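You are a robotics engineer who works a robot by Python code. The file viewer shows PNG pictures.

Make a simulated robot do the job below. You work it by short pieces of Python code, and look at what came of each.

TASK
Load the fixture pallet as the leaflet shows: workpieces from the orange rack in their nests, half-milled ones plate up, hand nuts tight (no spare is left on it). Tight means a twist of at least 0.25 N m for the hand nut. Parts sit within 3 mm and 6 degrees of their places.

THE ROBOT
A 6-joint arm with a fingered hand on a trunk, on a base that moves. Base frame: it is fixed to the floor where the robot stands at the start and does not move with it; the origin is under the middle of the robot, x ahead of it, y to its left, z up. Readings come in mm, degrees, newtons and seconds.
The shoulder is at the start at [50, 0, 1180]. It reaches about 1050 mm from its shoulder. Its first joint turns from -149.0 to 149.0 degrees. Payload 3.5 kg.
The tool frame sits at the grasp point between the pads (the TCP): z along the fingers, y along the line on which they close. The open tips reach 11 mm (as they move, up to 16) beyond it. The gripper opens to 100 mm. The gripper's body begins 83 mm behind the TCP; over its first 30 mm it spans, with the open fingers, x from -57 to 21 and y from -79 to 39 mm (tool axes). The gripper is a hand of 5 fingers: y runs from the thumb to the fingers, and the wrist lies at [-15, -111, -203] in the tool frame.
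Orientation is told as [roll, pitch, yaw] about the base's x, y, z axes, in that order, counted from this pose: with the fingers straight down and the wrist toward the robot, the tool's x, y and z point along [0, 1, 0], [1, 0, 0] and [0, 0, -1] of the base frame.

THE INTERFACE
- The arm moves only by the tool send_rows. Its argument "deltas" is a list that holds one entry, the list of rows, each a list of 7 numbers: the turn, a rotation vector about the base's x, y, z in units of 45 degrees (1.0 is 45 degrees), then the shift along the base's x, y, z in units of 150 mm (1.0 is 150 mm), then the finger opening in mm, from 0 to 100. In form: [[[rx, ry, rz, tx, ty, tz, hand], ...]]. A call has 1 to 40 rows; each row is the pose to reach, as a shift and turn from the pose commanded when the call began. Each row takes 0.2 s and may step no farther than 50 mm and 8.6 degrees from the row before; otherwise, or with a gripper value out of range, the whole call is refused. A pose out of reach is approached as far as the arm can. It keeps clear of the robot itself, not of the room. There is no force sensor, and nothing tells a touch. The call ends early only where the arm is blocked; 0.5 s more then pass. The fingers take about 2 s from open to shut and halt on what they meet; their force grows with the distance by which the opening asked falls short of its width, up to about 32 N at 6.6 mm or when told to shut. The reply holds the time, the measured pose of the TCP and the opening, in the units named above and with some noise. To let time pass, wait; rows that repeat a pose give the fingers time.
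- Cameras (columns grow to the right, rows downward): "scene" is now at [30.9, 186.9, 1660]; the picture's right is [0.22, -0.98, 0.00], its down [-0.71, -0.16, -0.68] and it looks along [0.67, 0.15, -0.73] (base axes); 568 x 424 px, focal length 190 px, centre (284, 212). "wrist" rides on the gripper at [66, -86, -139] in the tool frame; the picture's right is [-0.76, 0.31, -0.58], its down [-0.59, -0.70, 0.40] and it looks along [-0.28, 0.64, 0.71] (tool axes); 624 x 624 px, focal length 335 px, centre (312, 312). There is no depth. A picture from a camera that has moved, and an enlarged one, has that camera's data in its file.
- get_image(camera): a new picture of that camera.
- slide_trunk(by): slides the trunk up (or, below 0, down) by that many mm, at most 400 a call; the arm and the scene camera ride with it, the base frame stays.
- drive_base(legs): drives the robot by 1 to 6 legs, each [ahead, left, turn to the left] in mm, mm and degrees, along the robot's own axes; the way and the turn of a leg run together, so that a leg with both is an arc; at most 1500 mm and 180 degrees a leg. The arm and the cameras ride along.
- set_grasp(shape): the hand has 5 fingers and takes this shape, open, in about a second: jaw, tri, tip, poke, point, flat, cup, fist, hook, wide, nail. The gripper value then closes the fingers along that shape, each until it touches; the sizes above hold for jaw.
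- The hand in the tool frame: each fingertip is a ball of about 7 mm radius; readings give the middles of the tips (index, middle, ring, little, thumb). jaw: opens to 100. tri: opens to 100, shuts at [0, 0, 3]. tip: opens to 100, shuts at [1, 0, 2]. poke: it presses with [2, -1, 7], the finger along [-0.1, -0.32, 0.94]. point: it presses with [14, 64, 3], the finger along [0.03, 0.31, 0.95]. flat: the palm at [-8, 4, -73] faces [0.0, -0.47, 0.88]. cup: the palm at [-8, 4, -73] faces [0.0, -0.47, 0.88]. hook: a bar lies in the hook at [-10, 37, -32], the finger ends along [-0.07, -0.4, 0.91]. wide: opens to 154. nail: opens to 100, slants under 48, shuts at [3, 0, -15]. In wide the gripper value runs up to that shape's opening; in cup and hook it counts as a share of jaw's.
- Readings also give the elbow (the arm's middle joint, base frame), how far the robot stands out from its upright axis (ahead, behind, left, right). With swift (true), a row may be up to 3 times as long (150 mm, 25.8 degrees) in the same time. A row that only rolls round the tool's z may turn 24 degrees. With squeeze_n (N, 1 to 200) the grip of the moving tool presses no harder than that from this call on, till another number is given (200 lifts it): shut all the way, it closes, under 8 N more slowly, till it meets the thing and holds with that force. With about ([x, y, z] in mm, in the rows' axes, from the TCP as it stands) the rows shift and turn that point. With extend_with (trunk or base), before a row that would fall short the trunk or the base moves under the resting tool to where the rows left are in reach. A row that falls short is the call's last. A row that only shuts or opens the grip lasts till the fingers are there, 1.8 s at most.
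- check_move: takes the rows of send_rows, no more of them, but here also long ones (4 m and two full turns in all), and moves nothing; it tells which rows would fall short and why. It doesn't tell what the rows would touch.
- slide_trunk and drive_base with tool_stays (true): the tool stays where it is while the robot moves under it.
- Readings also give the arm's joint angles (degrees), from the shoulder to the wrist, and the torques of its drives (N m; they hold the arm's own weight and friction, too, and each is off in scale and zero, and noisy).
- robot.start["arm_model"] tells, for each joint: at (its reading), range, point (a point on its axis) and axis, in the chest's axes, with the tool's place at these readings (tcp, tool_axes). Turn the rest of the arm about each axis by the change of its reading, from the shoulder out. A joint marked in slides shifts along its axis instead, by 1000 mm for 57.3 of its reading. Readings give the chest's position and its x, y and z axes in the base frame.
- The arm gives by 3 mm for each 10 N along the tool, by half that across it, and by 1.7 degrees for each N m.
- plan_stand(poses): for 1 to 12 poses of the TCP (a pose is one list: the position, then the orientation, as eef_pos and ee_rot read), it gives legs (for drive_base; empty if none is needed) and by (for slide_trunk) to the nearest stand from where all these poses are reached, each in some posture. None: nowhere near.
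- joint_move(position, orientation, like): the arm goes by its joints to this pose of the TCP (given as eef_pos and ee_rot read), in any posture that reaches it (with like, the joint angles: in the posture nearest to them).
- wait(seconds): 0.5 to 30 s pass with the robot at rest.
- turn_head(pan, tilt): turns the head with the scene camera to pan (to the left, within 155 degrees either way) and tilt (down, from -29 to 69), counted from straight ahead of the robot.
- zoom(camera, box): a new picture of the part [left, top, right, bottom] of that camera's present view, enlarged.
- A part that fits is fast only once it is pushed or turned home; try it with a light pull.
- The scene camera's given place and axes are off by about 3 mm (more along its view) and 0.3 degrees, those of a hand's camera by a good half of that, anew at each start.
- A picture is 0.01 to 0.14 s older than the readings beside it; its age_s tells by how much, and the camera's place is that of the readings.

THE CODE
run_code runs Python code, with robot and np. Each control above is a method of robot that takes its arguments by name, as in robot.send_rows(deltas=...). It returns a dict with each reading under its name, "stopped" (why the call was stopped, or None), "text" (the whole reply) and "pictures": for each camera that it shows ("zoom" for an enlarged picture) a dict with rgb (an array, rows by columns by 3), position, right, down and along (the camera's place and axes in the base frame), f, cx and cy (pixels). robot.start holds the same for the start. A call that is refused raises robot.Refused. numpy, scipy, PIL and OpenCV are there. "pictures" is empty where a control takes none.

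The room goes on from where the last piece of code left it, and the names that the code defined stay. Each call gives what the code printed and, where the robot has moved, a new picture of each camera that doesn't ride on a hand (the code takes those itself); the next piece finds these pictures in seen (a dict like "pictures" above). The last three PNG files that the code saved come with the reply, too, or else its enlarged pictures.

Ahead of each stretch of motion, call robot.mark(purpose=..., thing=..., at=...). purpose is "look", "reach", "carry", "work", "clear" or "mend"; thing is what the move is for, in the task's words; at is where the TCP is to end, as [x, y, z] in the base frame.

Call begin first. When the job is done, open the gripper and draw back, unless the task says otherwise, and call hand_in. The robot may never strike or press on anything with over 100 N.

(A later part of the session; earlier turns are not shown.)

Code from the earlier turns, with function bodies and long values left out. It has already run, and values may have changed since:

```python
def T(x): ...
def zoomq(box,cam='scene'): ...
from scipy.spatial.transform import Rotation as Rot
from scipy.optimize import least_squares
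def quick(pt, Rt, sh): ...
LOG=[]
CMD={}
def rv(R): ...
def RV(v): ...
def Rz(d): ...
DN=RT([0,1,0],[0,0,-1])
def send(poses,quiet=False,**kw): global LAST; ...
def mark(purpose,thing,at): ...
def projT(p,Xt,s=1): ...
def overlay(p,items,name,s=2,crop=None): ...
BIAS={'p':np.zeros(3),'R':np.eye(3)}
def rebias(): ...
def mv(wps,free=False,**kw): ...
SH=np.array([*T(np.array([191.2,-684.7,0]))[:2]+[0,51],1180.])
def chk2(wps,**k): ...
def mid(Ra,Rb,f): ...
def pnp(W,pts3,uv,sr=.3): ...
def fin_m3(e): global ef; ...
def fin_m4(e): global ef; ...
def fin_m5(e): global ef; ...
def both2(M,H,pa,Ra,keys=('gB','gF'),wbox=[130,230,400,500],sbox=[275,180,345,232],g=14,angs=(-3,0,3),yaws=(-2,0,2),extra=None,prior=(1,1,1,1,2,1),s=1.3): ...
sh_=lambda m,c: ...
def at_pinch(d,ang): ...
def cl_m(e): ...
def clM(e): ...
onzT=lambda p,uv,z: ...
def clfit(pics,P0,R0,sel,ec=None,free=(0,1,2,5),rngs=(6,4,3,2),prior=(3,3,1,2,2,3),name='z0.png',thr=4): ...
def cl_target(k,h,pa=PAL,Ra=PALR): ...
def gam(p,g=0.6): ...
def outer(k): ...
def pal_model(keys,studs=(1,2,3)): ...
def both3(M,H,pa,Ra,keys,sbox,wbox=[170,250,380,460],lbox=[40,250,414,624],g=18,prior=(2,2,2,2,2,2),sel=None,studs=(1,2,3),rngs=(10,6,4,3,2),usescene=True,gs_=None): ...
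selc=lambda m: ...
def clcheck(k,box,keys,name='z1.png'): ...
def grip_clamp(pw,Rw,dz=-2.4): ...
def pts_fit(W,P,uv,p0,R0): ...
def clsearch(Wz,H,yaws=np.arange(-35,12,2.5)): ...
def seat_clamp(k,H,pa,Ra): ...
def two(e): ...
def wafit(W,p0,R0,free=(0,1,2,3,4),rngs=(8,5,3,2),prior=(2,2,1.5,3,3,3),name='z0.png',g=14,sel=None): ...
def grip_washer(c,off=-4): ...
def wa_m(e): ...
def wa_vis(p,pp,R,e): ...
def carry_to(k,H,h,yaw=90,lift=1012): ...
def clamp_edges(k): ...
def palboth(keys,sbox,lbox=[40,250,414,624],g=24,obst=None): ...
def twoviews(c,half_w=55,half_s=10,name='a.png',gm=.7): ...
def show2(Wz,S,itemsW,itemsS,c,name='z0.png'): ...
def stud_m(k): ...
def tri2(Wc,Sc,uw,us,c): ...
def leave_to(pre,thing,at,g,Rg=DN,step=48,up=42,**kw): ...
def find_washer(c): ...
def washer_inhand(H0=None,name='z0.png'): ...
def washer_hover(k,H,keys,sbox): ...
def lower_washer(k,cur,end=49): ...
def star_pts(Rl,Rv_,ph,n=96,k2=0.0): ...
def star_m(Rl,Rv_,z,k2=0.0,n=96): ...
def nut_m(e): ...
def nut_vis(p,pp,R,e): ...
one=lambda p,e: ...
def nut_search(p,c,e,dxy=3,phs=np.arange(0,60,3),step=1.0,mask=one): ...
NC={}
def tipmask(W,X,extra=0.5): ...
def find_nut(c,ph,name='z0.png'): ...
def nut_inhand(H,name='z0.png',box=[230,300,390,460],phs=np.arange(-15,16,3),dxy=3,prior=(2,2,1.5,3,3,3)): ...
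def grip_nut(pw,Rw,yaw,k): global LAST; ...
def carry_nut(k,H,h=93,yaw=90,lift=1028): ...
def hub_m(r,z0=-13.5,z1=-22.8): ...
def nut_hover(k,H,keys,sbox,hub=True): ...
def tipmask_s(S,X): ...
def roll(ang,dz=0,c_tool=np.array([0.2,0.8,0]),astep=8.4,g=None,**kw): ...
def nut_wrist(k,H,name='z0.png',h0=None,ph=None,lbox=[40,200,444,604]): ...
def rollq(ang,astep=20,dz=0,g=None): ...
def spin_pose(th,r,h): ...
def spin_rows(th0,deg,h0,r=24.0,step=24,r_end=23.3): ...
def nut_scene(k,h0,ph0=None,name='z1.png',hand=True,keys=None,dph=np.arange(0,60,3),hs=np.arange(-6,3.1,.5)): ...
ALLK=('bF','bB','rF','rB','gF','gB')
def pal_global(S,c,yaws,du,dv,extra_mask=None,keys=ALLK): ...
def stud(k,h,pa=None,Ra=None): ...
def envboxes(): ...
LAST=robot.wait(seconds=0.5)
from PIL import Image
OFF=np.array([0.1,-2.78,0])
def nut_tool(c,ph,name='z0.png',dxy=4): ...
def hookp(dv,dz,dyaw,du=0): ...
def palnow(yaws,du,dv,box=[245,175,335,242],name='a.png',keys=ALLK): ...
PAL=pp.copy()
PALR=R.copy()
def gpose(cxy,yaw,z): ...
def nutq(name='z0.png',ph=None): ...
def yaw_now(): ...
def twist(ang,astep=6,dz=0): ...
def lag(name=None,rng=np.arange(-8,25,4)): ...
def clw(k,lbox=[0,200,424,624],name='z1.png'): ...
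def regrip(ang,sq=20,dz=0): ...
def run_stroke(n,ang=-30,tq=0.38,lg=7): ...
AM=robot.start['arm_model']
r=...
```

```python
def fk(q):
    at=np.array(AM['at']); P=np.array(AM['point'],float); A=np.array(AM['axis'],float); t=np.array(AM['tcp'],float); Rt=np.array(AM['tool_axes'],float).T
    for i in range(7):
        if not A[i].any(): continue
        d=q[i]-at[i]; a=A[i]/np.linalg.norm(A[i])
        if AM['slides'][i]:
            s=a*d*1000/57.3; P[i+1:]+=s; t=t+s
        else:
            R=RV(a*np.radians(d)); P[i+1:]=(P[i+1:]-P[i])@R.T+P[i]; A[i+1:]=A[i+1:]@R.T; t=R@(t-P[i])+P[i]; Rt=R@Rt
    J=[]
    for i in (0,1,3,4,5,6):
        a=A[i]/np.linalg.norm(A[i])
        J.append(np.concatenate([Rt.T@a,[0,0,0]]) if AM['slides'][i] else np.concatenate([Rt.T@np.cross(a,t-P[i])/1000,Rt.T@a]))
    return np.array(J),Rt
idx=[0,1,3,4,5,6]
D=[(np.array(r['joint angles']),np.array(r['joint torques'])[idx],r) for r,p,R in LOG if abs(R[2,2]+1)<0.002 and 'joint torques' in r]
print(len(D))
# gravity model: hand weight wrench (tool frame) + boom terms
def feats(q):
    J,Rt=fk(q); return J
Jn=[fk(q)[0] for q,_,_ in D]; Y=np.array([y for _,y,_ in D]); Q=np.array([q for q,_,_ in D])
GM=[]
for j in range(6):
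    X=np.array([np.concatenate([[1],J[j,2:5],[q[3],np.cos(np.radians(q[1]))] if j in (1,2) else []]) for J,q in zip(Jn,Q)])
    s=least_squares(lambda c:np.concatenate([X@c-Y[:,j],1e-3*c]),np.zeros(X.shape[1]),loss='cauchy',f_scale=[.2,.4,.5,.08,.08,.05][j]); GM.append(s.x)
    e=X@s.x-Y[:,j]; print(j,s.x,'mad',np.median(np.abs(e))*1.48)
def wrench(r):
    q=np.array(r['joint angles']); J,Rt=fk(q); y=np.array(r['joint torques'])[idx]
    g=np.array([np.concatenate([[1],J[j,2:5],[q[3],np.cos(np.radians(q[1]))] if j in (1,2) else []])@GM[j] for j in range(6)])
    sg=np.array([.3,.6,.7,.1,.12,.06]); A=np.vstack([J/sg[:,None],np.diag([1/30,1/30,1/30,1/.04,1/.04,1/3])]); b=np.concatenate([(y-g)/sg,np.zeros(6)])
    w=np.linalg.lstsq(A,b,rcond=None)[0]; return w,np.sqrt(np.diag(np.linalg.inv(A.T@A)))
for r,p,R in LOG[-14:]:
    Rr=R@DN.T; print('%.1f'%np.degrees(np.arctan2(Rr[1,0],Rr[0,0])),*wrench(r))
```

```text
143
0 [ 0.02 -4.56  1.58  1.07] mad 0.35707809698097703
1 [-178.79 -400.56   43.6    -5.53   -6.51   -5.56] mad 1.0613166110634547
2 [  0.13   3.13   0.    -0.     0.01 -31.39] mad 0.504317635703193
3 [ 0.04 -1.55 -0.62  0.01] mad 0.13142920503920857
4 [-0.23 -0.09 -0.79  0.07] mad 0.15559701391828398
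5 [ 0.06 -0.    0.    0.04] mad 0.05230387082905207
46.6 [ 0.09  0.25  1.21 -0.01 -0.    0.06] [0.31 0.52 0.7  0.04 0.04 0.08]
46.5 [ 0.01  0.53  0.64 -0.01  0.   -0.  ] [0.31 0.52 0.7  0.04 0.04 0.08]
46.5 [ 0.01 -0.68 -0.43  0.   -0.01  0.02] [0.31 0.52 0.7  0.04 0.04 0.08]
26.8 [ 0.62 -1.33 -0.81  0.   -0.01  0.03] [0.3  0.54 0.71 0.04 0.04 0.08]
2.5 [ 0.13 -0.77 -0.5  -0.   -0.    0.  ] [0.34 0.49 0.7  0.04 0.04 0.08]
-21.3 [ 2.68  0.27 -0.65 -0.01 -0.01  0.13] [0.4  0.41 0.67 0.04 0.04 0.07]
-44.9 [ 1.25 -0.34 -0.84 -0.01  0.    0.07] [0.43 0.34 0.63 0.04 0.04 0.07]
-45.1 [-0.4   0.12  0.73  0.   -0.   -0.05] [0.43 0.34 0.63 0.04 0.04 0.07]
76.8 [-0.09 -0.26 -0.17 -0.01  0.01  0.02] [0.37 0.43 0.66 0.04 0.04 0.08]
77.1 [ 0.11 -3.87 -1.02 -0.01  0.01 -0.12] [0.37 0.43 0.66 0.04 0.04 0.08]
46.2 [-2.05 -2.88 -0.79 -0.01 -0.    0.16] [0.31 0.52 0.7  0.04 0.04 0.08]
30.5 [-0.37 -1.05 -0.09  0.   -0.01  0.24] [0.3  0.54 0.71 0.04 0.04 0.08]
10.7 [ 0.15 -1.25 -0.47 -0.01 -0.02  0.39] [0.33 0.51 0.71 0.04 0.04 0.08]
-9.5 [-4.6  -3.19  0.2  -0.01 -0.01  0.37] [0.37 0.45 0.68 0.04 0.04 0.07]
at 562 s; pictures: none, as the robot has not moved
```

```python
regrip(14.0,sq=26); lag('z0.png'); print(wrench(LAST)[0])
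r=twist(-10,astep=4); print(wrench(r)[0]); lag('z0.png')
```

```text
[[9.0, 33.0, 4.3], [-8.8, 32.0, 4.3]] [1.0, -33.8, 2.8]
grip gap 24.4 tips [[9.0, 20.6, 4.4], [-8.0, 20.5, 4.9], [-23.8, -19.0, -46.5], [-31.4, -16.9, -56.6], [0.3, -24.4, 3.2]] at [-116.99   28.98  981.23] t 566.1
   lag 2.4 phase 6.1 in tool [-0.17  0.34 -3.26]
[ 0.27 -1.42  0.9   0.    0.01 -0.  ]
yaw cmd -5.8 is -5.6 tq [0.99, 19.53, 1.92, -4.23, -0.58, -0.64, 0.12] tips [[9.7, 19.2, 3.0], [-7.8, 21.6, 4.0], [-3.9, -23.9, 1.6]] t 567.3
[-3.2  -2.41  1.52 -0.01  0.    0.21]
   lag 11.3 phase 5.7 in tool [-1.81  0.5  -3.1 ]
at 567 s; pictures: scene, z0.png
```

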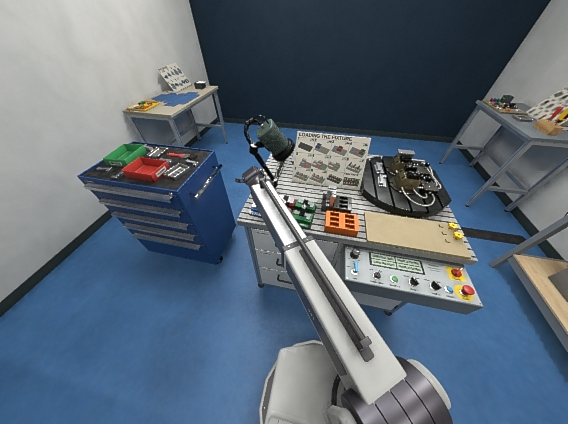

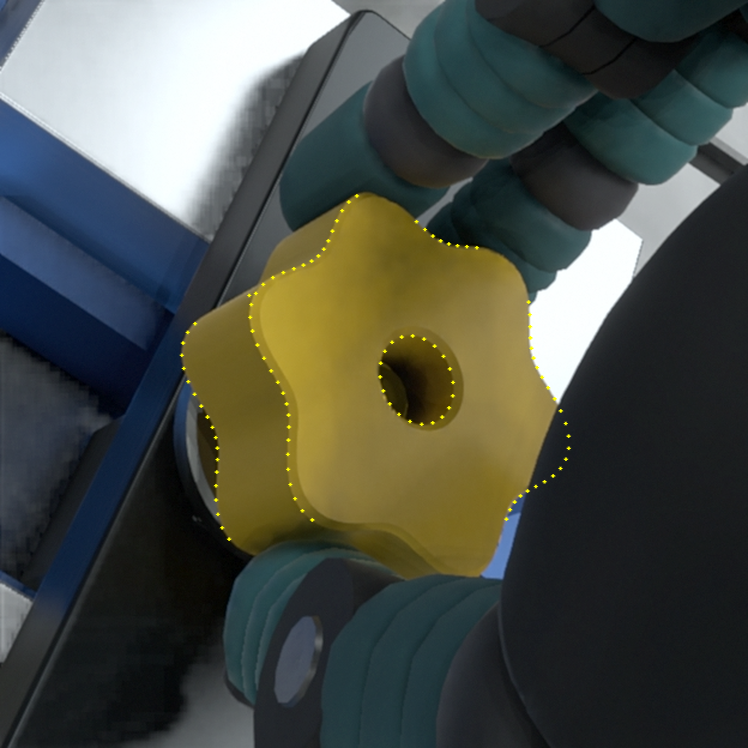

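```python
r=twist(-8,astep=4); print(wrench(r)[0]); lag('z0.png')
r=robot.wait(seconds=0.5); print(r['joint torques'],r['fingertips'],wrench(r)[0]); lag('z0.png')
```

```text
yaw cmd -13.8 is -13.2 tq [0.57, 19.81, 1.85, -4.82, -0.4, -1.1, 0.2] tips [[10.1, 18.2, 3.8], [-5.9, 20.8, 3.6], [-5.8, -24.1, 3.1]] t 568.3
[-3.82 -3.35  1.58 -0.    0.    0.36]
   lag 18.2 phase 5.0 in tool [-1.94  0.5  -3.1 ]
[0.06, 19.83, 1.74, -2.85, -0.21, -0.83, 0.32] [[9.4, 18.9, 3.5], [-7.2, 21.0, 3.9], [-22.7, -18.5, -55.7], [-31.8, -17.5, -62.7], [-4.1, -24.8, 2.1]] [-2.11 -2.76  2.14  0.    0.    0.45]
   lag 15.7 phase 2.6 in tool [-1.49  0.46 -3.13]
at 569 s; pictures: scene, z0.png
```

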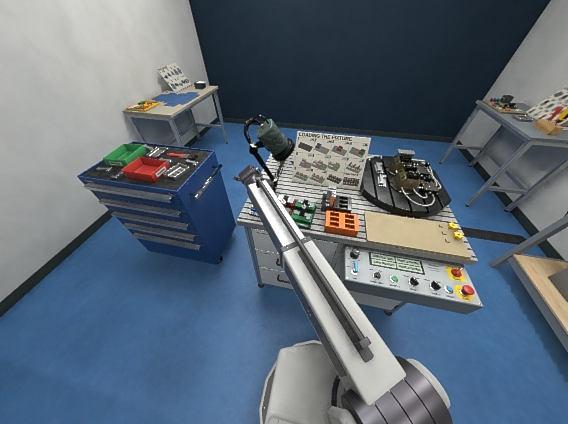

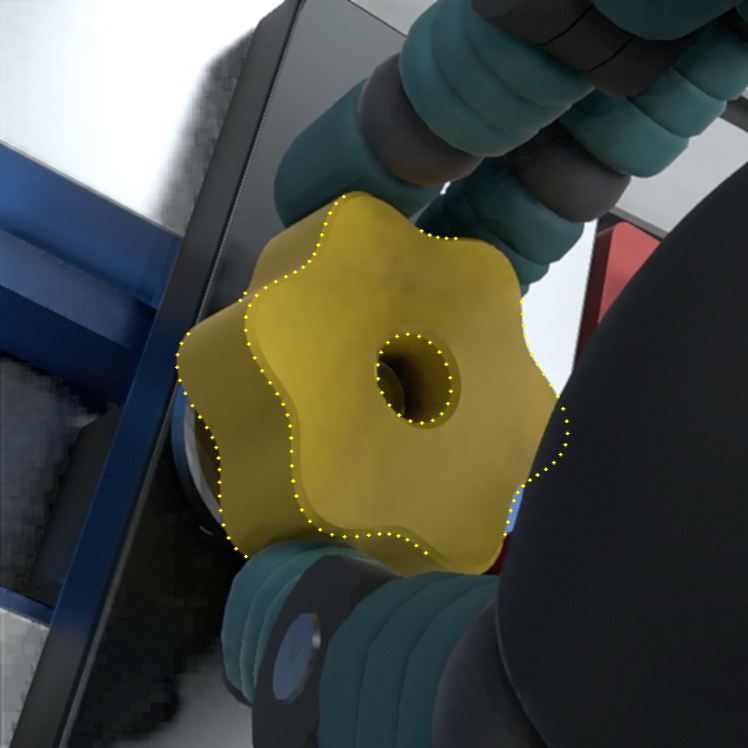

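```python
r=twist(-8,astep=3); print(wrench(r)[0]); lag('z0.png')
r=robot.wait(seconds=0.5); print(r['joint torques'],r['fingertips'],wrench(r)[0]); lag('z0.png')
```

```text
yaw cmd -21.8 is -21.6 tq [-5.07, 17.94, 1.46, -22.12, 0.86, -4.15, -0.51] tips [[8.5, 12.1, 3.6], [-7.1, 16.3, 3.3], [14.6, 6.0, -10.1]] t 570.0
[-14.74 -17.72  -0.32  -0.02   0.01   0.09]
   lag 6.8 phase 45.1 in tool [ 3.26 -4.39 -9.58]
[-7.91, 15.93, 1.62, -19.97, 1.84, -3.88, -0.53] [[10.8, 12.3, 3.4], [-10.4, 14.4, 4.7], [-22.7, -18.5, -55.7], [-31.8, -17.5, -62.7], [16.7, 6.3, -7.8]] [-11.73 -19.72   2.72  -0.01   0.     0.02]
   lag 0.4 phase 38.8 in tool [ 2.52 -1.87 -3.87]
at 570 s; pictures: scene, z0.png
```

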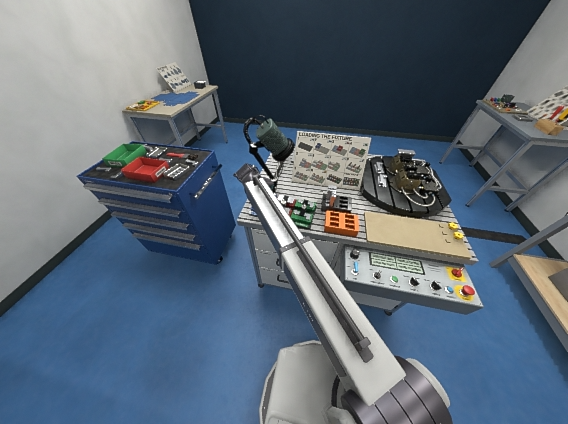

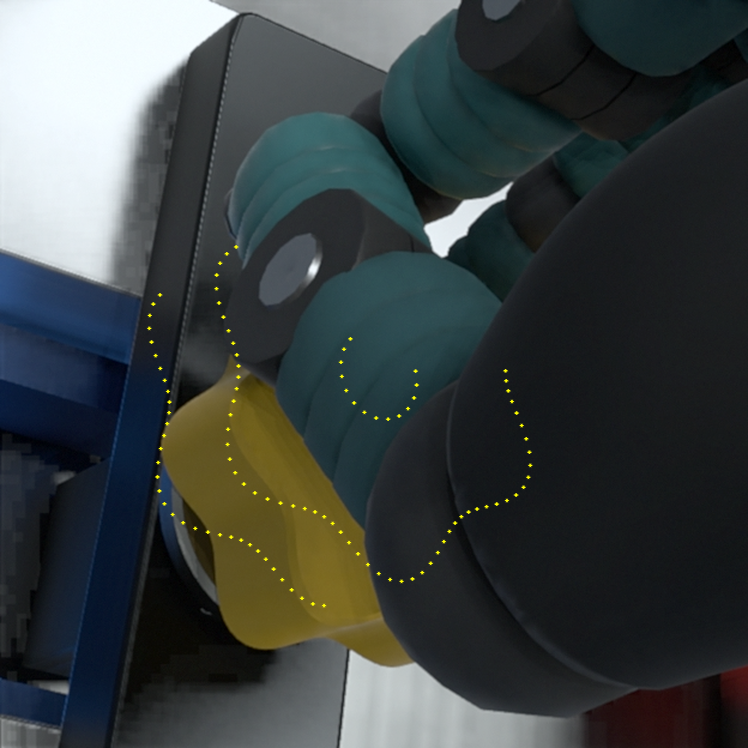

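```python
p0=CMD['p'].copy(); R0=CMD['R'].copy()
mark('clear','hand nut',p0+[0,0,34])
r=send([(p0+[1,2,2],R0,47),(p0+[1,3,8],R0,47),(p0+[1,3,16],R0,47),(p0+[1,2,26],R0,47),(p0+[1,0,34],R0,47)],squeeze_n=12); print(r['fingertips'])
pp,R=palnow(np.arange(-7,-0.9,1.0),np.arange(-14,-3.9,2),np.arange(6,22.1,2))
w=zoomq([0,200,424,624],'wrist'); Image.fromarray(gam(w,.8)['rgb']).save('b.png')
```

```text
at [-116.97   27.44 1014.39] err [-0.61  2.28  0.42] rot err [-0.2   0.13  0.11] gap 50.1 q [-39.2, 92.9, 0.0, 16.8, -32.7, -75.7, 64.1] tq [0.24, 20.99, 1.58, 2.05, -0.61, 0.2, 0.05] t 572.0
[[10.1, 31.6, 4.2], [-9.0, 30.9, 4.2], [-22.1, -15.8, -40.9], [-32.8, -15.7, -48.8], [-0.9, -32.1, 3.3]]
fit [ -5.93  18.23 915.2 ] rot [ 0.    0.   -0.12] extra [] inl 179/800 med 0.24
pallet [ -5.93  18.23 915.2 ] -5.116552319760808
studs [array([-7.23, 28.76]), array([-7.68, 18.4 ]), array([-8.12,  8.04])]
at 572 s; pictures: scene, a.png, b.png
```

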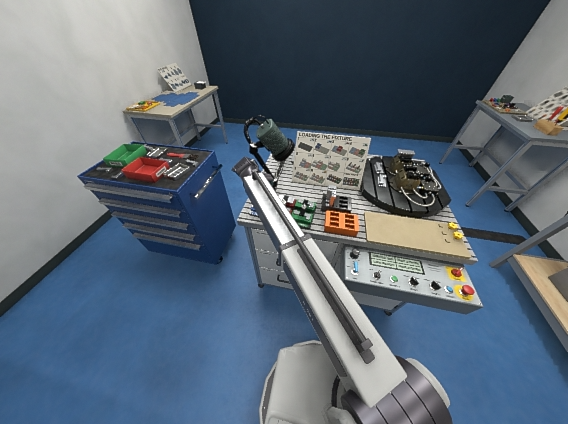

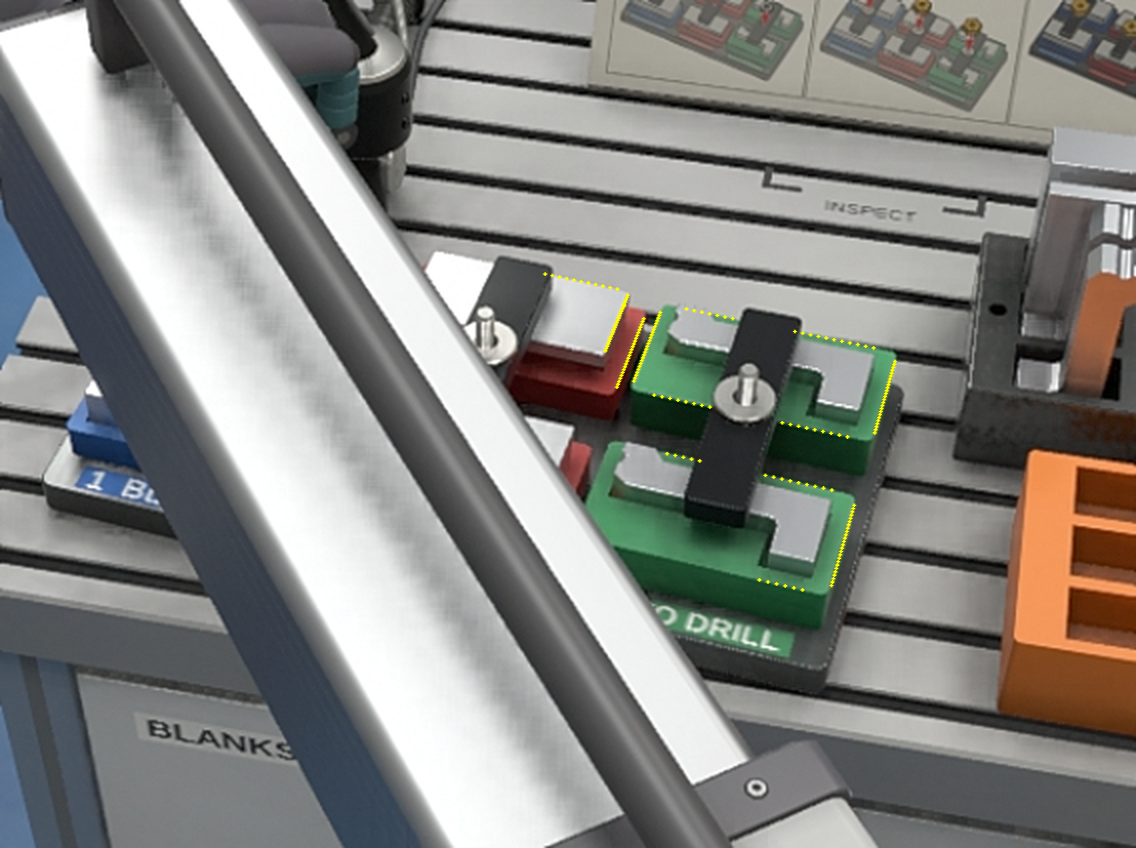

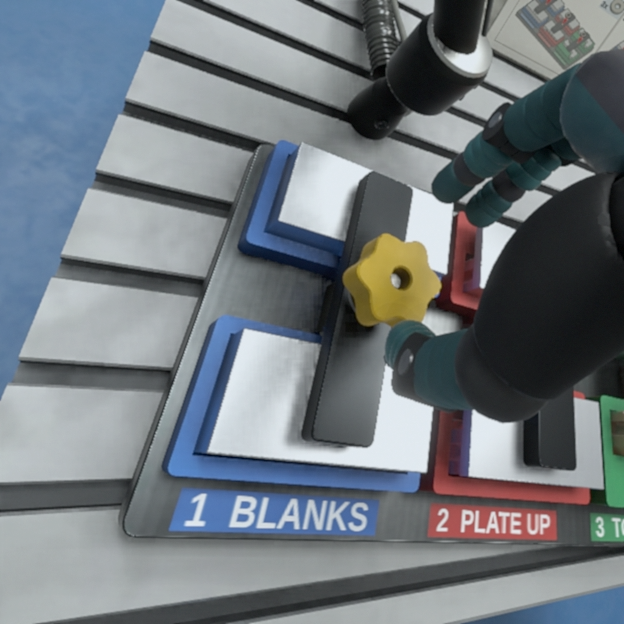

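```python
nut_tool(stud(1,68.2)+[0.5,1.3,0],np.arange(0,60,4)); clw(1)
print(NC)
```

```text
nut [-117.61   28.36  983.08] phase 0.2 nut-tcp (table) [ -0.64   0.92 -31.3 ] in tool [ 1.13  0.85 31.29]
pal [-0.07  0.85 -0.18] yaw 0.05 clamp 1 [ 1.09 -0.54  0.  ] yaw 1.2 n 51
{'n1': (array([837.55, -59.28, 935.37]), np.float64(30.154511220085613)), 'n2': (array([837.93,   1.28, 934.79]), np.float64(30.114865730741613)), 'n3': (array([833.92,  57.73, 935.64]), np.float64(25.359062684774916))}
at 572 s; pictures: z0.png, z1.png
```

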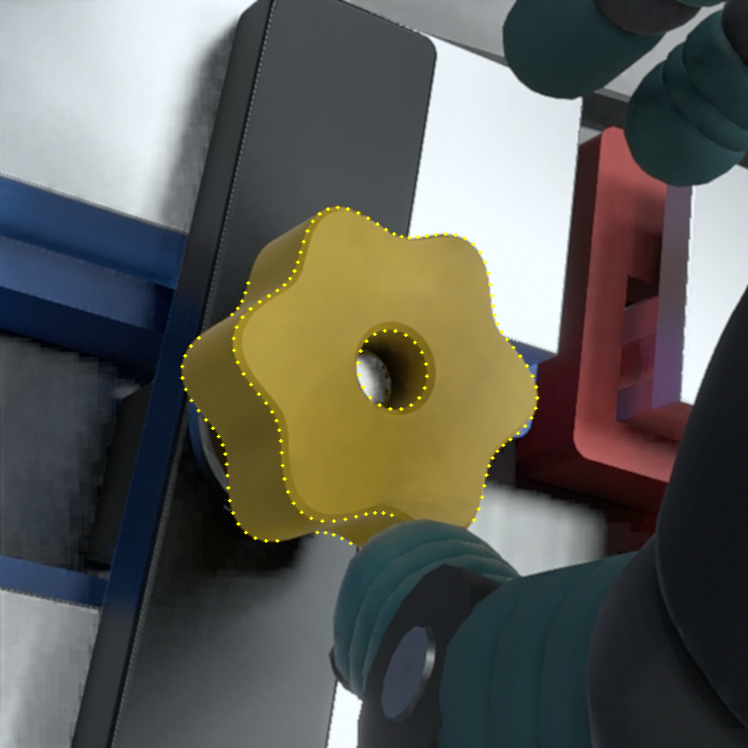

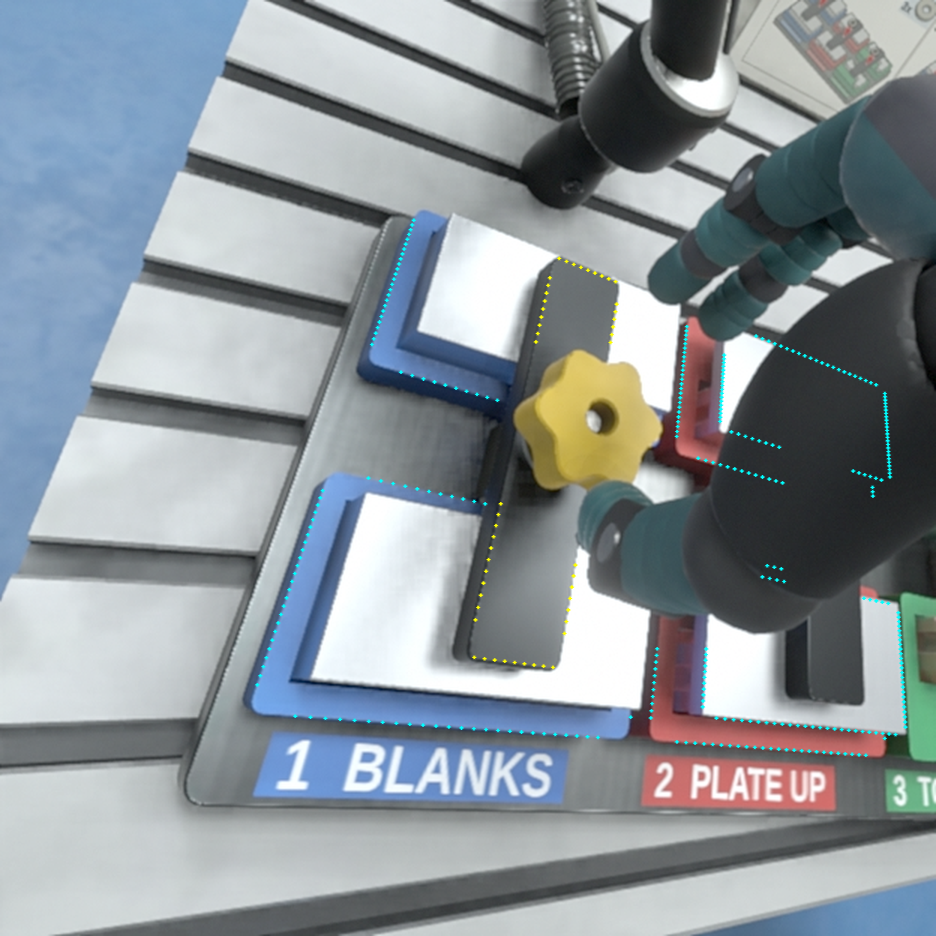

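```python
PAL=(PAL+pp)/2; PALR=mid(PALR,R,.5); print(PAL,np.degrees(rv(PALR)))
for k in (2,3):
    c=stud(k,70)+OFF
    print(k,c,[(y,np.round(quick(c,Rz(y)@DN,SH)).tolist(),round(c[1]+2.8-111*np.cos(np.radians(y))+15*np.sin(np.radians(y)))) for y in (95,90,85,-80,-85,-90,-95,-100)])
def to_tray(k,yaw):
    rebias(); t_=CMD['p']+BIAS['p']; Rn=BIAS['R']@CMD['R']; Rg=Rz(yaw)@DN; pre=NC[k][0]+[0,0,33]; f=lambda a:t_[0]+(pre[0]-t_[0])*a
    wps=[([t_[0]+60,t_[1]-18,1017],mid(Rn,Rg,.1),47),([f(.32),-30,1014],mid(Rn,Rg,.42),47),([f(.65),min(-35,pre[1])*.7+pre[1]*.3,998],mid(Rn,Rg,.85),47),(pre+[-45,-2,16],Rg,47),(pre,Rg,47,22)]
    print([np.round(quick(np.array(w[0],float),w[1],SH)) for w in wps]); c_=chk2([(np.array(w[0],float)-BIAS['p'],)+w[1:] for w in wps],step=48); print(c_)
    if 'every' in c_[1]:
        mark('reach','hand nut',NC[k][0]); mv(wps,step=48); print(LAST['fingertips'])
to_tray('n2',-30)
Wz,pw,Rw=find_nut(NC['n2'][0]+[0,0,1.5],NC['n2'][1])
```

```text
[ -5.95  17.43 915.2 ] [ 0.    0.   -5.09]
2 [ -5.85  14.65 985.2 ] [(95, [757.0, 91.0, 82.0], 42), (90, [747.0, 91.0, 80.0], 32), (85, [737.0, 91.0, 77.0], 23), (-80, [801.0, 91.0, 105.0], -17), (-85, [810.0, 91.0, 108.0], -7), (-90, [819.0, 91.0, 110.0], 2), (-95, [828.0, 91.0, 113.0], 12), (-100, [836.0, 91.0, 115.0], 22)]
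3 [105.5    4.73 985.2 ] [(95, [719.0, 91.0, 87.0], 32), (90, [710.0, 91.0, 84.0], 23), (85, [700.0, 91.0, 81.0], 13), (-80, [735.0, 91.0, 101.0], -27), (-85, [744.0, 91.0, 104.0], -17), (-90, [754.0, 91.0, 107.0], -7), (-95, [763.0, 91.0, 109.0], 2), (-100, [771.0, 91.0, 112.0], 12)]
[array([724.,  93.,  75.]), array([576.,  94.,  68.]), array([563.,  92.,  57.]), array([704.,  91.,  54.]), array([733.,  89.,  53.])]
(23, 'every row is in reach')
at [837.76   1.72 968.24] miss [-0.17  0.44  0.45] rot miss [0.2  0.11 0.01] gap 48.6 q [37.9, 89.3, 0.0, 14.5, 6.3, -52.6, -10.1] t 577.7
[[10.1, 31.6, 4.2], [-9.0, 30.9, 4.2], [-22.1, -15.8, -40.9], [-32.8, -15.7, -48.8], [-1.5, -30.8, 3.5]]
fit [837.32   2.41 935.87] rot [0.   0.   0.12] extra [] inl 127/212 med 0.33
at 578 s; pictures: scene, z0.png
```

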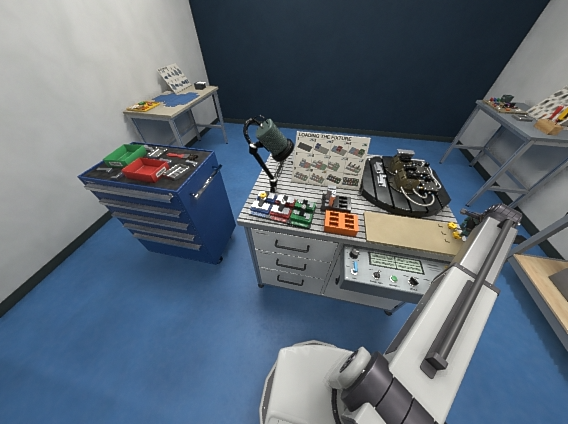

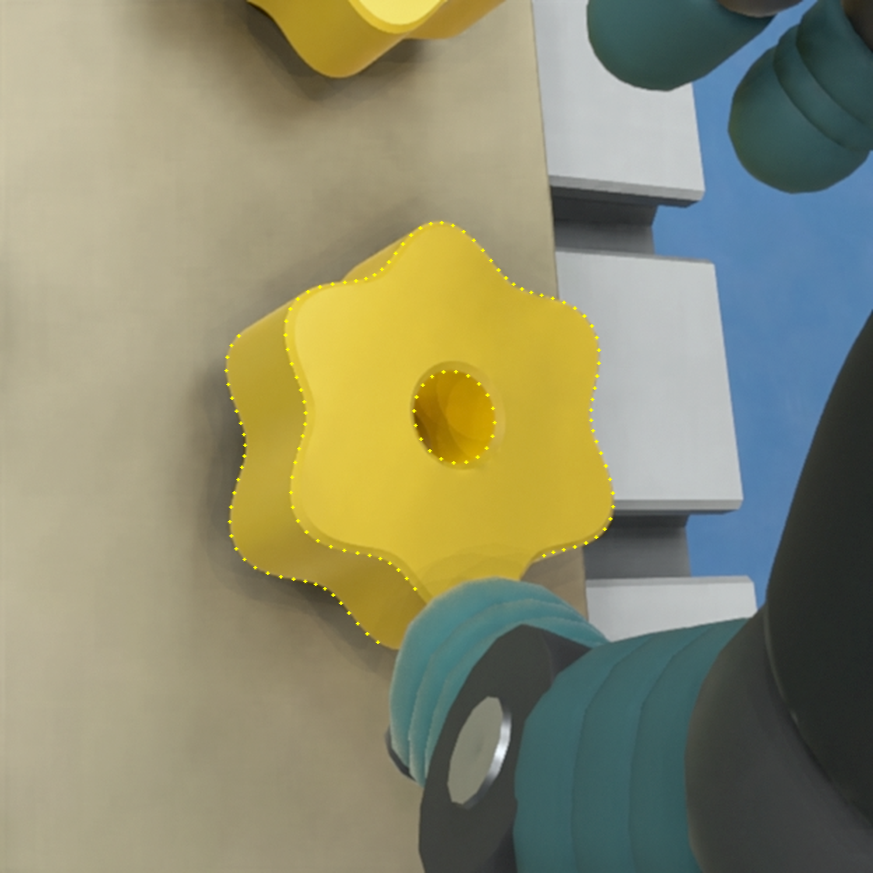

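```python
S=gam(zoomq([243,178,323,238]),.8); pp,R,pe=pal_global(S,PAL,[-5.1],[0],[0.7]); overlay(S,[(pe,pp,R)],'a.png',s=2.5)
PAL=pp-np.array([0.05,0.73,0]); PALR=R.copy()
cl_target.__defaults__=(PAL,PALR)
clcheck(1,[243,178,293,215],('bF','bB','rF','rB'),name=None); clcheck(2,[258,184,308,221],ALLK,name=None); clcheck(3,[275,188,325,225],('rF','rB','gF','gB'),name=None)
nut_scene(1,68.2,hand=False,name=None)
Wz,H,v=grip_nut(pw,Rw,-29.8,2)
```

```text
fit [ -5.95  18.69 915.2 ] rot [ 0.    0.   -0.17] extra [] inl 550/800 med 0.29
pallet [ -5.95  18.69 915.2 ] -5.268556254461178
clamp 1 [-0.7  -0.08  0.  ] [ 0.   0.  -0.4]
Traceback (most recent call last):
  File "code246", line 4, in <module>
    clcheck(1,[243,178,293,215],('bF','bB','rF','rB'),name=None); clcheck(2,[258,184,308,221],ALLK,name=None); clcheck(3,[275,188,325,225],('rF','rB','gF','gB'),name=None)
    ~~~~~~~^^^^^^^^^^^^^^^^^^^^^^^^^^^^^^^^^^^^^^^^^^^^^^^^^^^^^
  File "code163", line 8, in clcheck
    overlay(Sc,[(CM['m'][vm],p2,R2),(pe[v],PAL,PALR)],name,s=2.5,crop=(x0,y0,x0+900,y0+760))
    ~~~~~~~^^^^^^^^^^^^^^^^^^^^^^^^^^^^^^^^^^^^^^^^^^^^^^^^^^^^^^^^^^^^^^^^^^^^^^^^^^^^^^^^^
  File "code18", line 55, in overlay
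    Image.fromarray(im).save(name)
    ~~~~~~~~~~~~~~~~~~~~~~~~^^^^^^
ValueError: unknown file extension:
at 578 s; pictures: a.png
```

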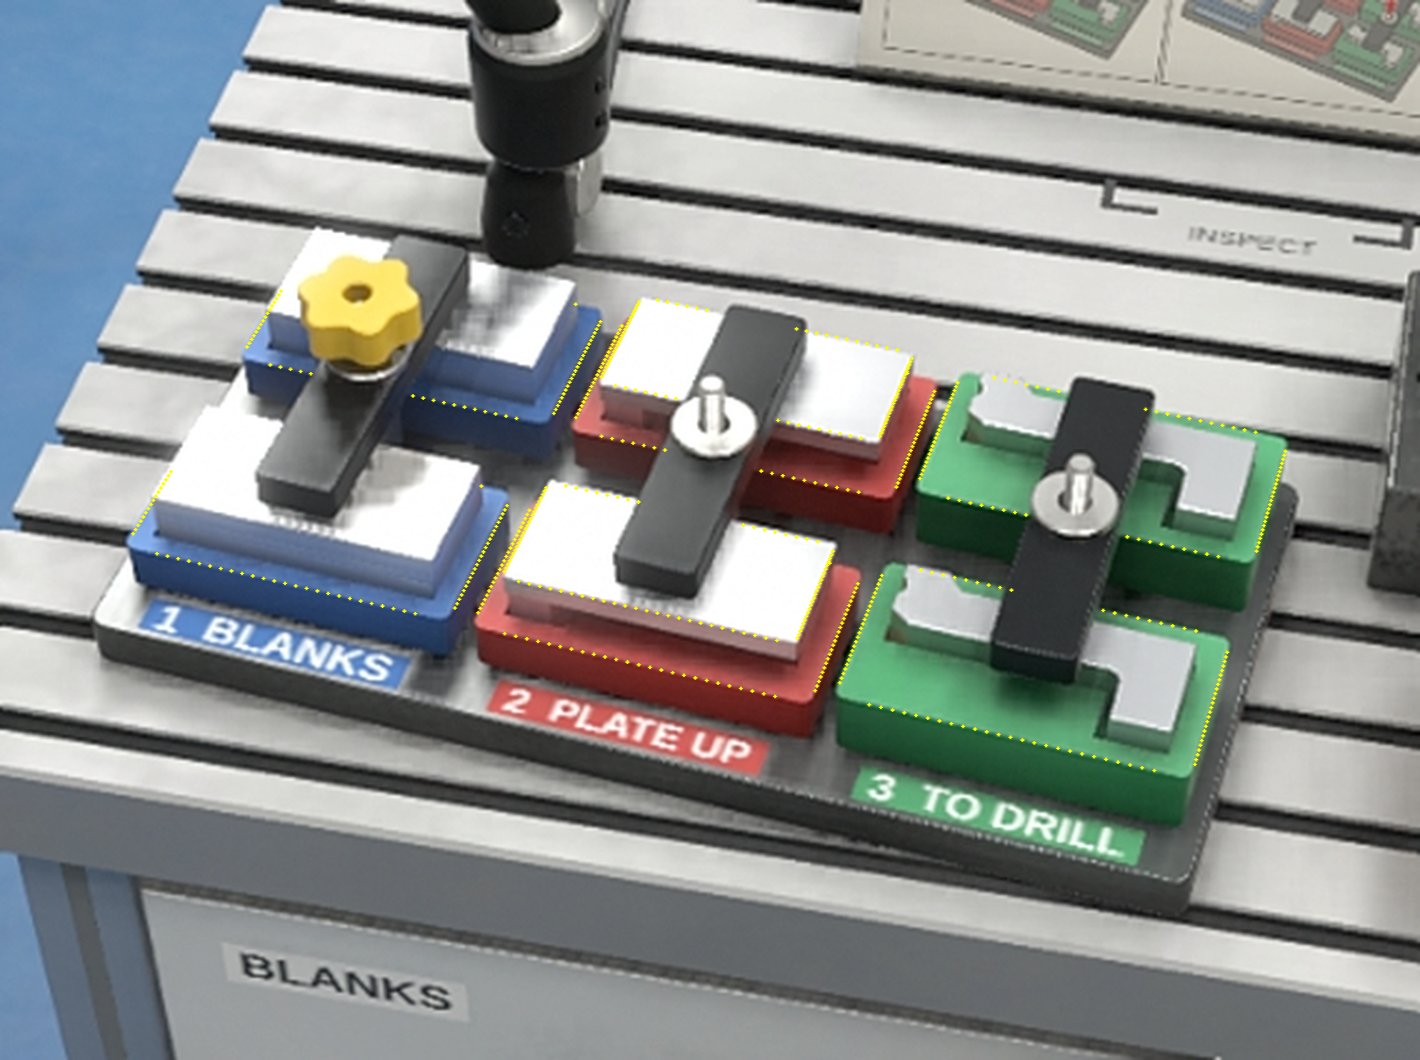

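```python
clcheck(2,[258,184,308,221],ALLK,name='t.png'); clcheck(3,[275,188,325,225],('rF','rB','gF','gB'),name='t.png')
nut_scene(1,68.2,hand=False,name=None)
Wz,H,v=grip_nut(pw,Rw,-29.8,2); print(H[0],Rot.from_matrix(H[1]).as_euler('ZYX',degrees=True))
```

```text
clamp 2 [ 0.25 -0.19  0.  ] [ 0.    0.   -0.68]
clamp 3 [-0.25 -0.33  0.  ] [0.   0.   1.17]
nut 1 du -0.43 top 68.48 phase 59.9 score 50 n 106 pal n 287 [0.03 0.85 0.  ]
at [836.99   0.89 933.05] miss [ 0.07 -0.82 -0.22] rot miss [ 0.06  0.17 -0.26] gap 48.6 q [37.8, 86.5, 0.0, 14.5, 6.5, -49.8, -10.5] t 578.9
[0.43, 20.47, 1.97, -0.96, 0.21, 0.54, 0.04] [-0.36, 20.47, 1.86, -0.45, 0.1, 0.52, 0.16] [[10.1, 31.6, 4.2], [-9.0, 30.9, 4.2], [-22.1, -15.8, -40.9], [-32.8, -15.7, -48.8], [-1.5, -30.8, 3.5]]
grip gap 32.3 tips [[9.4, 20.7, 4.3], [-9.2, 21.1, 4.5], [-22.2, -17.4, -43.0], [-33.3, -15.6, -51.4], [0.1, -25.0, 2.6]] at [836.96   0.82 932.9 ] t 580.2
31.0 [[8.8, 19.7, 3.8], [-9.2, 21.1, 4.5], [-22.5, -20.4, -51.6], [-30.5, -17.4, -60.1], [0.1, -25.0, 2.6]]
at [826.63   1.29 965.79] miss [-0.29 -0.42  0.52] rot miss [ 0.14  0.12 -0.25] gap 31.0 q [37.1, 89.1, 0.0, 14.1, 5.8, -52.3, -9.2] t 582.7
[[8.8, 19.7, 3.8], [-9.2, 21.1, 4.5], [-22.9, -18.8, -54.1], [-32.6, -16.9, -62.3], [0.1, -25.0, 2.6]]
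H [-0.21  0.73 -3.19] tips [array([12.4, 17. , -7. ]), array([22.2,  1.8, -7.7]), array([-22.8, -12. ,  -5.8])] ZYX [31.47  0.02  0.06]
[-0.21  0.73 -3.19] [118.47   0.01 179.88]
at 583 s; pictures: scene, t.png, z0.png
```

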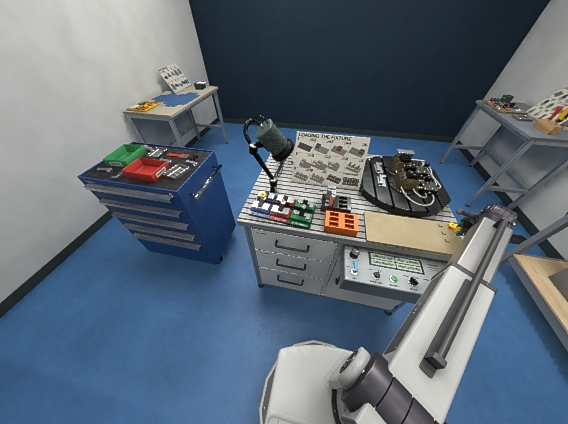

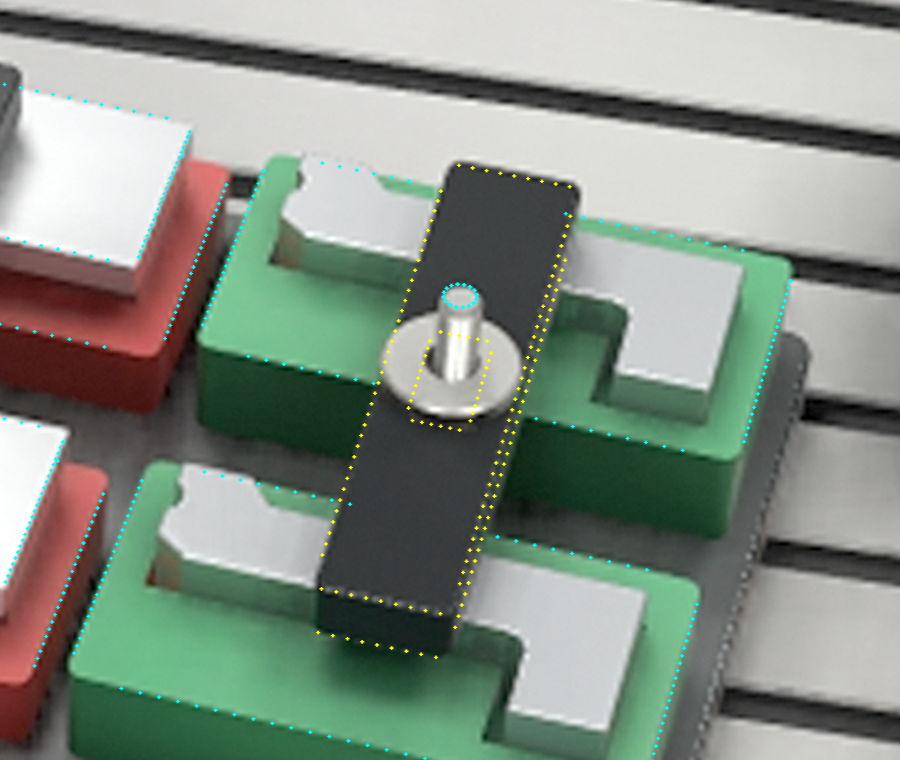

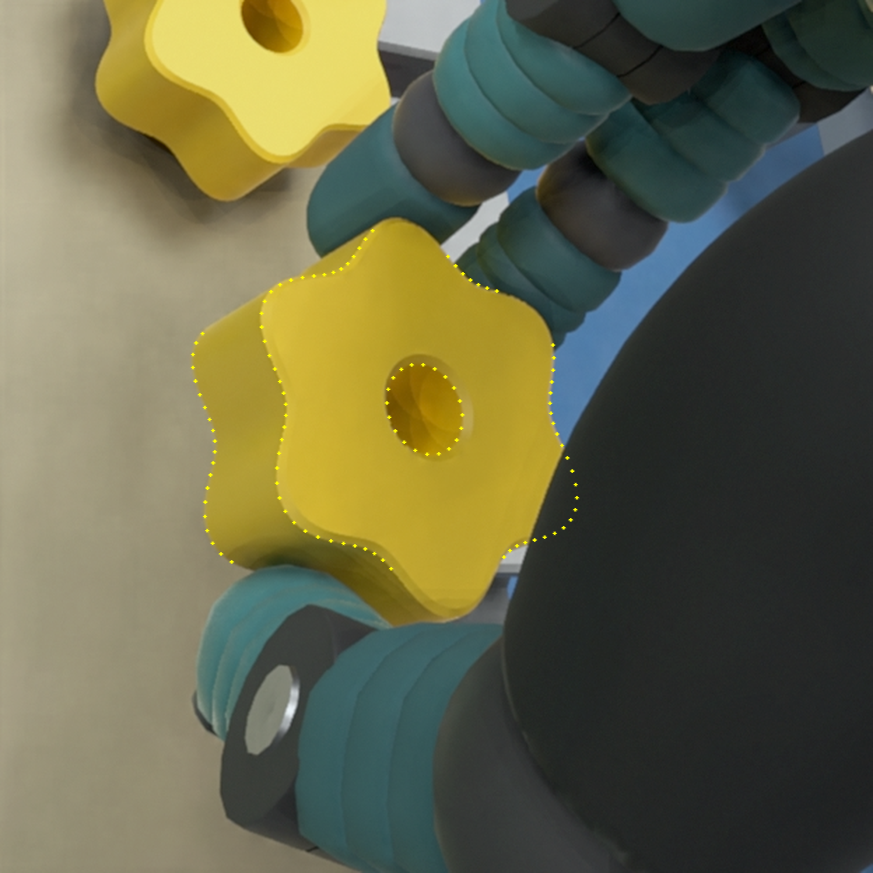

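```python
S0=robot.start['pictures']['scene']; S1=gam(zoomq([235,105,325,172]),.8)
q=projT(S0,np.array([0,150,1250.])); print(q)
x0,y0=int(q[0]-70),int(q[1]-50)
Image.fromarray(gam(S0,.8)['rgb'][y0:y0+110,x0:x0+140]).resize((980,770),Image.LANCZOS).save('a.png'); print(x0,y0)
Image.fromarray(S1['rgb']).resize((1136,848),Image.LANCZOS).save('b.png')
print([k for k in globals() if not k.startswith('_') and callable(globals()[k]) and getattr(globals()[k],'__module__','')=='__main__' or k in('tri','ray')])
```

```text
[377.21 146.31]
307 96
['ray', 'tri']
at 583 s; pictures: a.png, b.png
```

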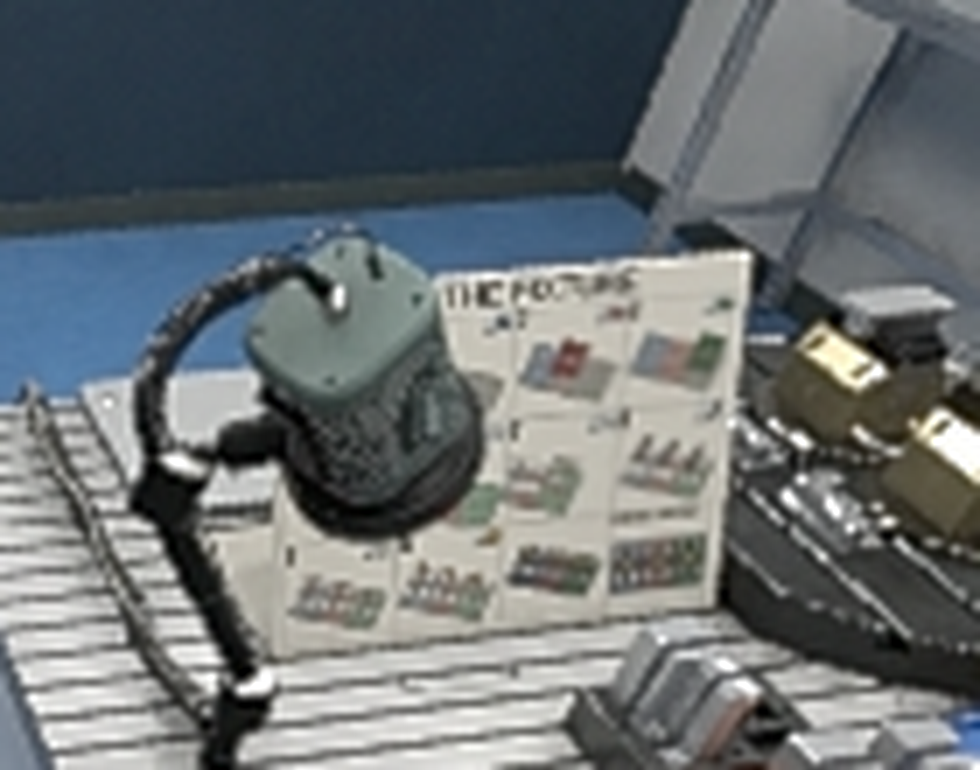

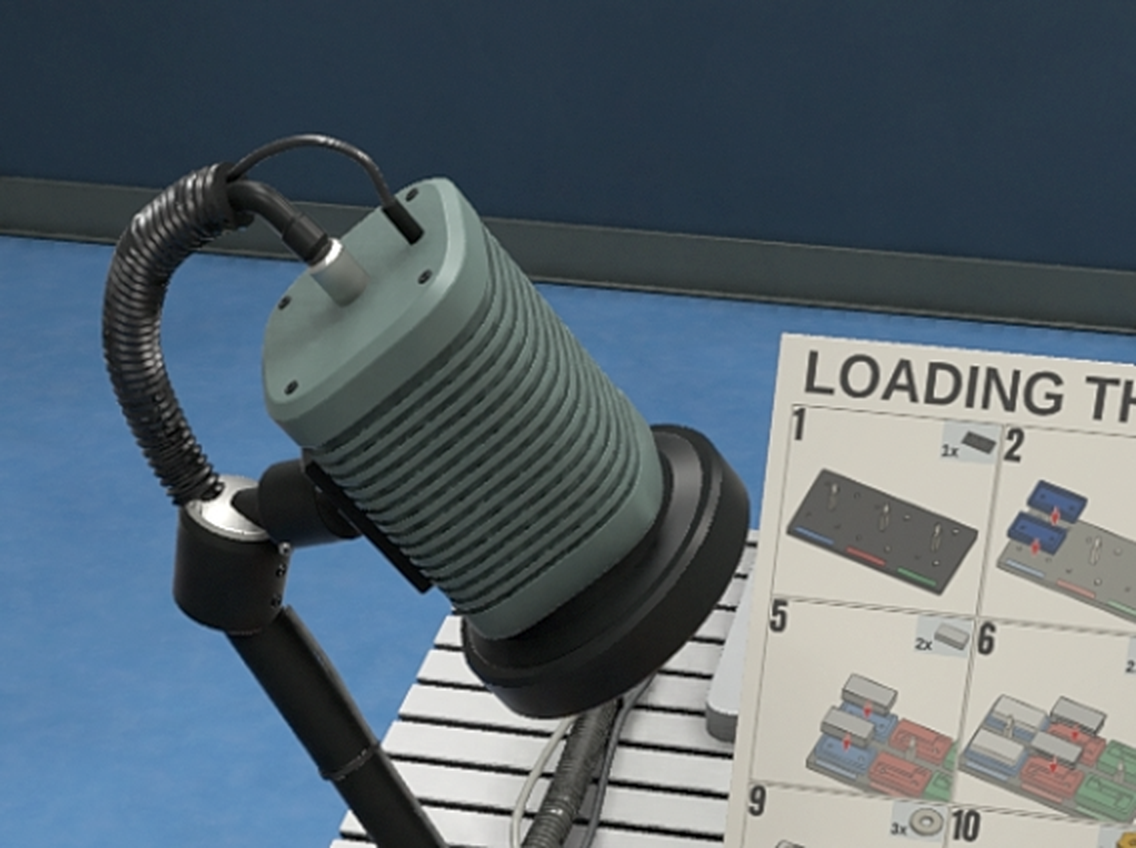

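```python
def rayT(p,uv):
    d=np.array(p['along'])+(uv[0]-p['cx'])/p['f']*np.array(p['right'])+(uv[1]-p['cy'])/p['f']*np.array(p['down']); o=np.array(p['position'],float)
    a=T(o); b=T(o+d*100)-a; return a,b/np.linalg.norm(b)
def tri2(r1,r2):
    A=np.zeros((3,3)); b=np.zeros(3)
    for o,d in (r1,r2): M=np.eye(3)-np.outer(d,d); A+=M; b+=M@o
    x=np.linalg.solve(A,b); return x,[np.linalg.norm(np.cross(x-o,d)) for o,d in (r1,r2)],[np.linalg.norm(x-o) for o,d in (r1,r2)]
for a,b in (((382,445),(607,572)),((338,312),(345,295)),((180,465),(235,505))):
    print(tri2(rayT(S0,(307+a[0]/7,96+a[1]/7)),rayT(S1,(b[0]/2,b[1]/2))))
print(86/S1['f'])
```

```text
(array([ -36.26,  170.66, 1170.75]), [np.float64(1.7491535558181635), np.float64(1.7491535558183429)], [np.float64(1003.1188936132759), np.float64(1014.1257349021859)])
(array([-122.03,  126.86, 1292.38]), [np.float64(2.0907163189967877), np.float64(2.0907163189971705)], [np.float64(873.89888190413), np.float64(943.7317530781646)])
(array([-186.43,  154.94, 1185.76]), [np.float64(2.808962047994548), np.float64(2.808962047994635)], [np.float64(919.0589679017904), np.float64(1033.1692341735288)])
0.07154146909574911
at 583 s; pictures: none, as the robot has not moved
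```

```python
carry_nut(2,H,h=93,yaw=97)
H,pa,Ra,cur,curR=nut_hover(2,H,ALLK,[252,174,312,219])
```

```text
[array([691.,  91.,  54.]), array([580.,  93.,  64.]), array([605.,  95.,  75.]), array([738.,  93.,  84.]), array([764.,  92.,  85.])]
(23, 'every row is in reach')
at [  -3.93   18.5  1006.27] miss [1.33 0.67 1.26] rot miss [-0.36 -0.36 -0.06] gap 29.2 q [-18.4, 92.1, 0.0, 16.4, 36.3, -85.3, -79.4] t 588.2
[[8.8, 19.7, 3.8], [-9.0, 19.8, 4.0], [-23.5, -19.9, -54.5], [-32.6, -16.9, -62.3], [1.5, -25.1, 2.9]]
pal [-0.52 -0.4   2.1 ] [-0.24  0.38  0.13] scene [-0.15  0.86  0.  ]
H [-0.13 -0.08 -3.06] tips [array([12.8, 17.4, -7.2]), array([21.5,  1.9, -7.5]), array([-22.8, -10.7,  -5.5])] ZYX [157.88  -0.67   0.4 ]
wrist only [ 1.96  0.89 92.05] along ray 3.552713678800501e-15 both [ 2.16  0.82 92.28] ZYX [162.82  -0.22  -0.03] axis [ 0. -0.  1.] bottom [ 2.08  0.85 69.49]
at 588 s; pictures: scene, z0.png
```

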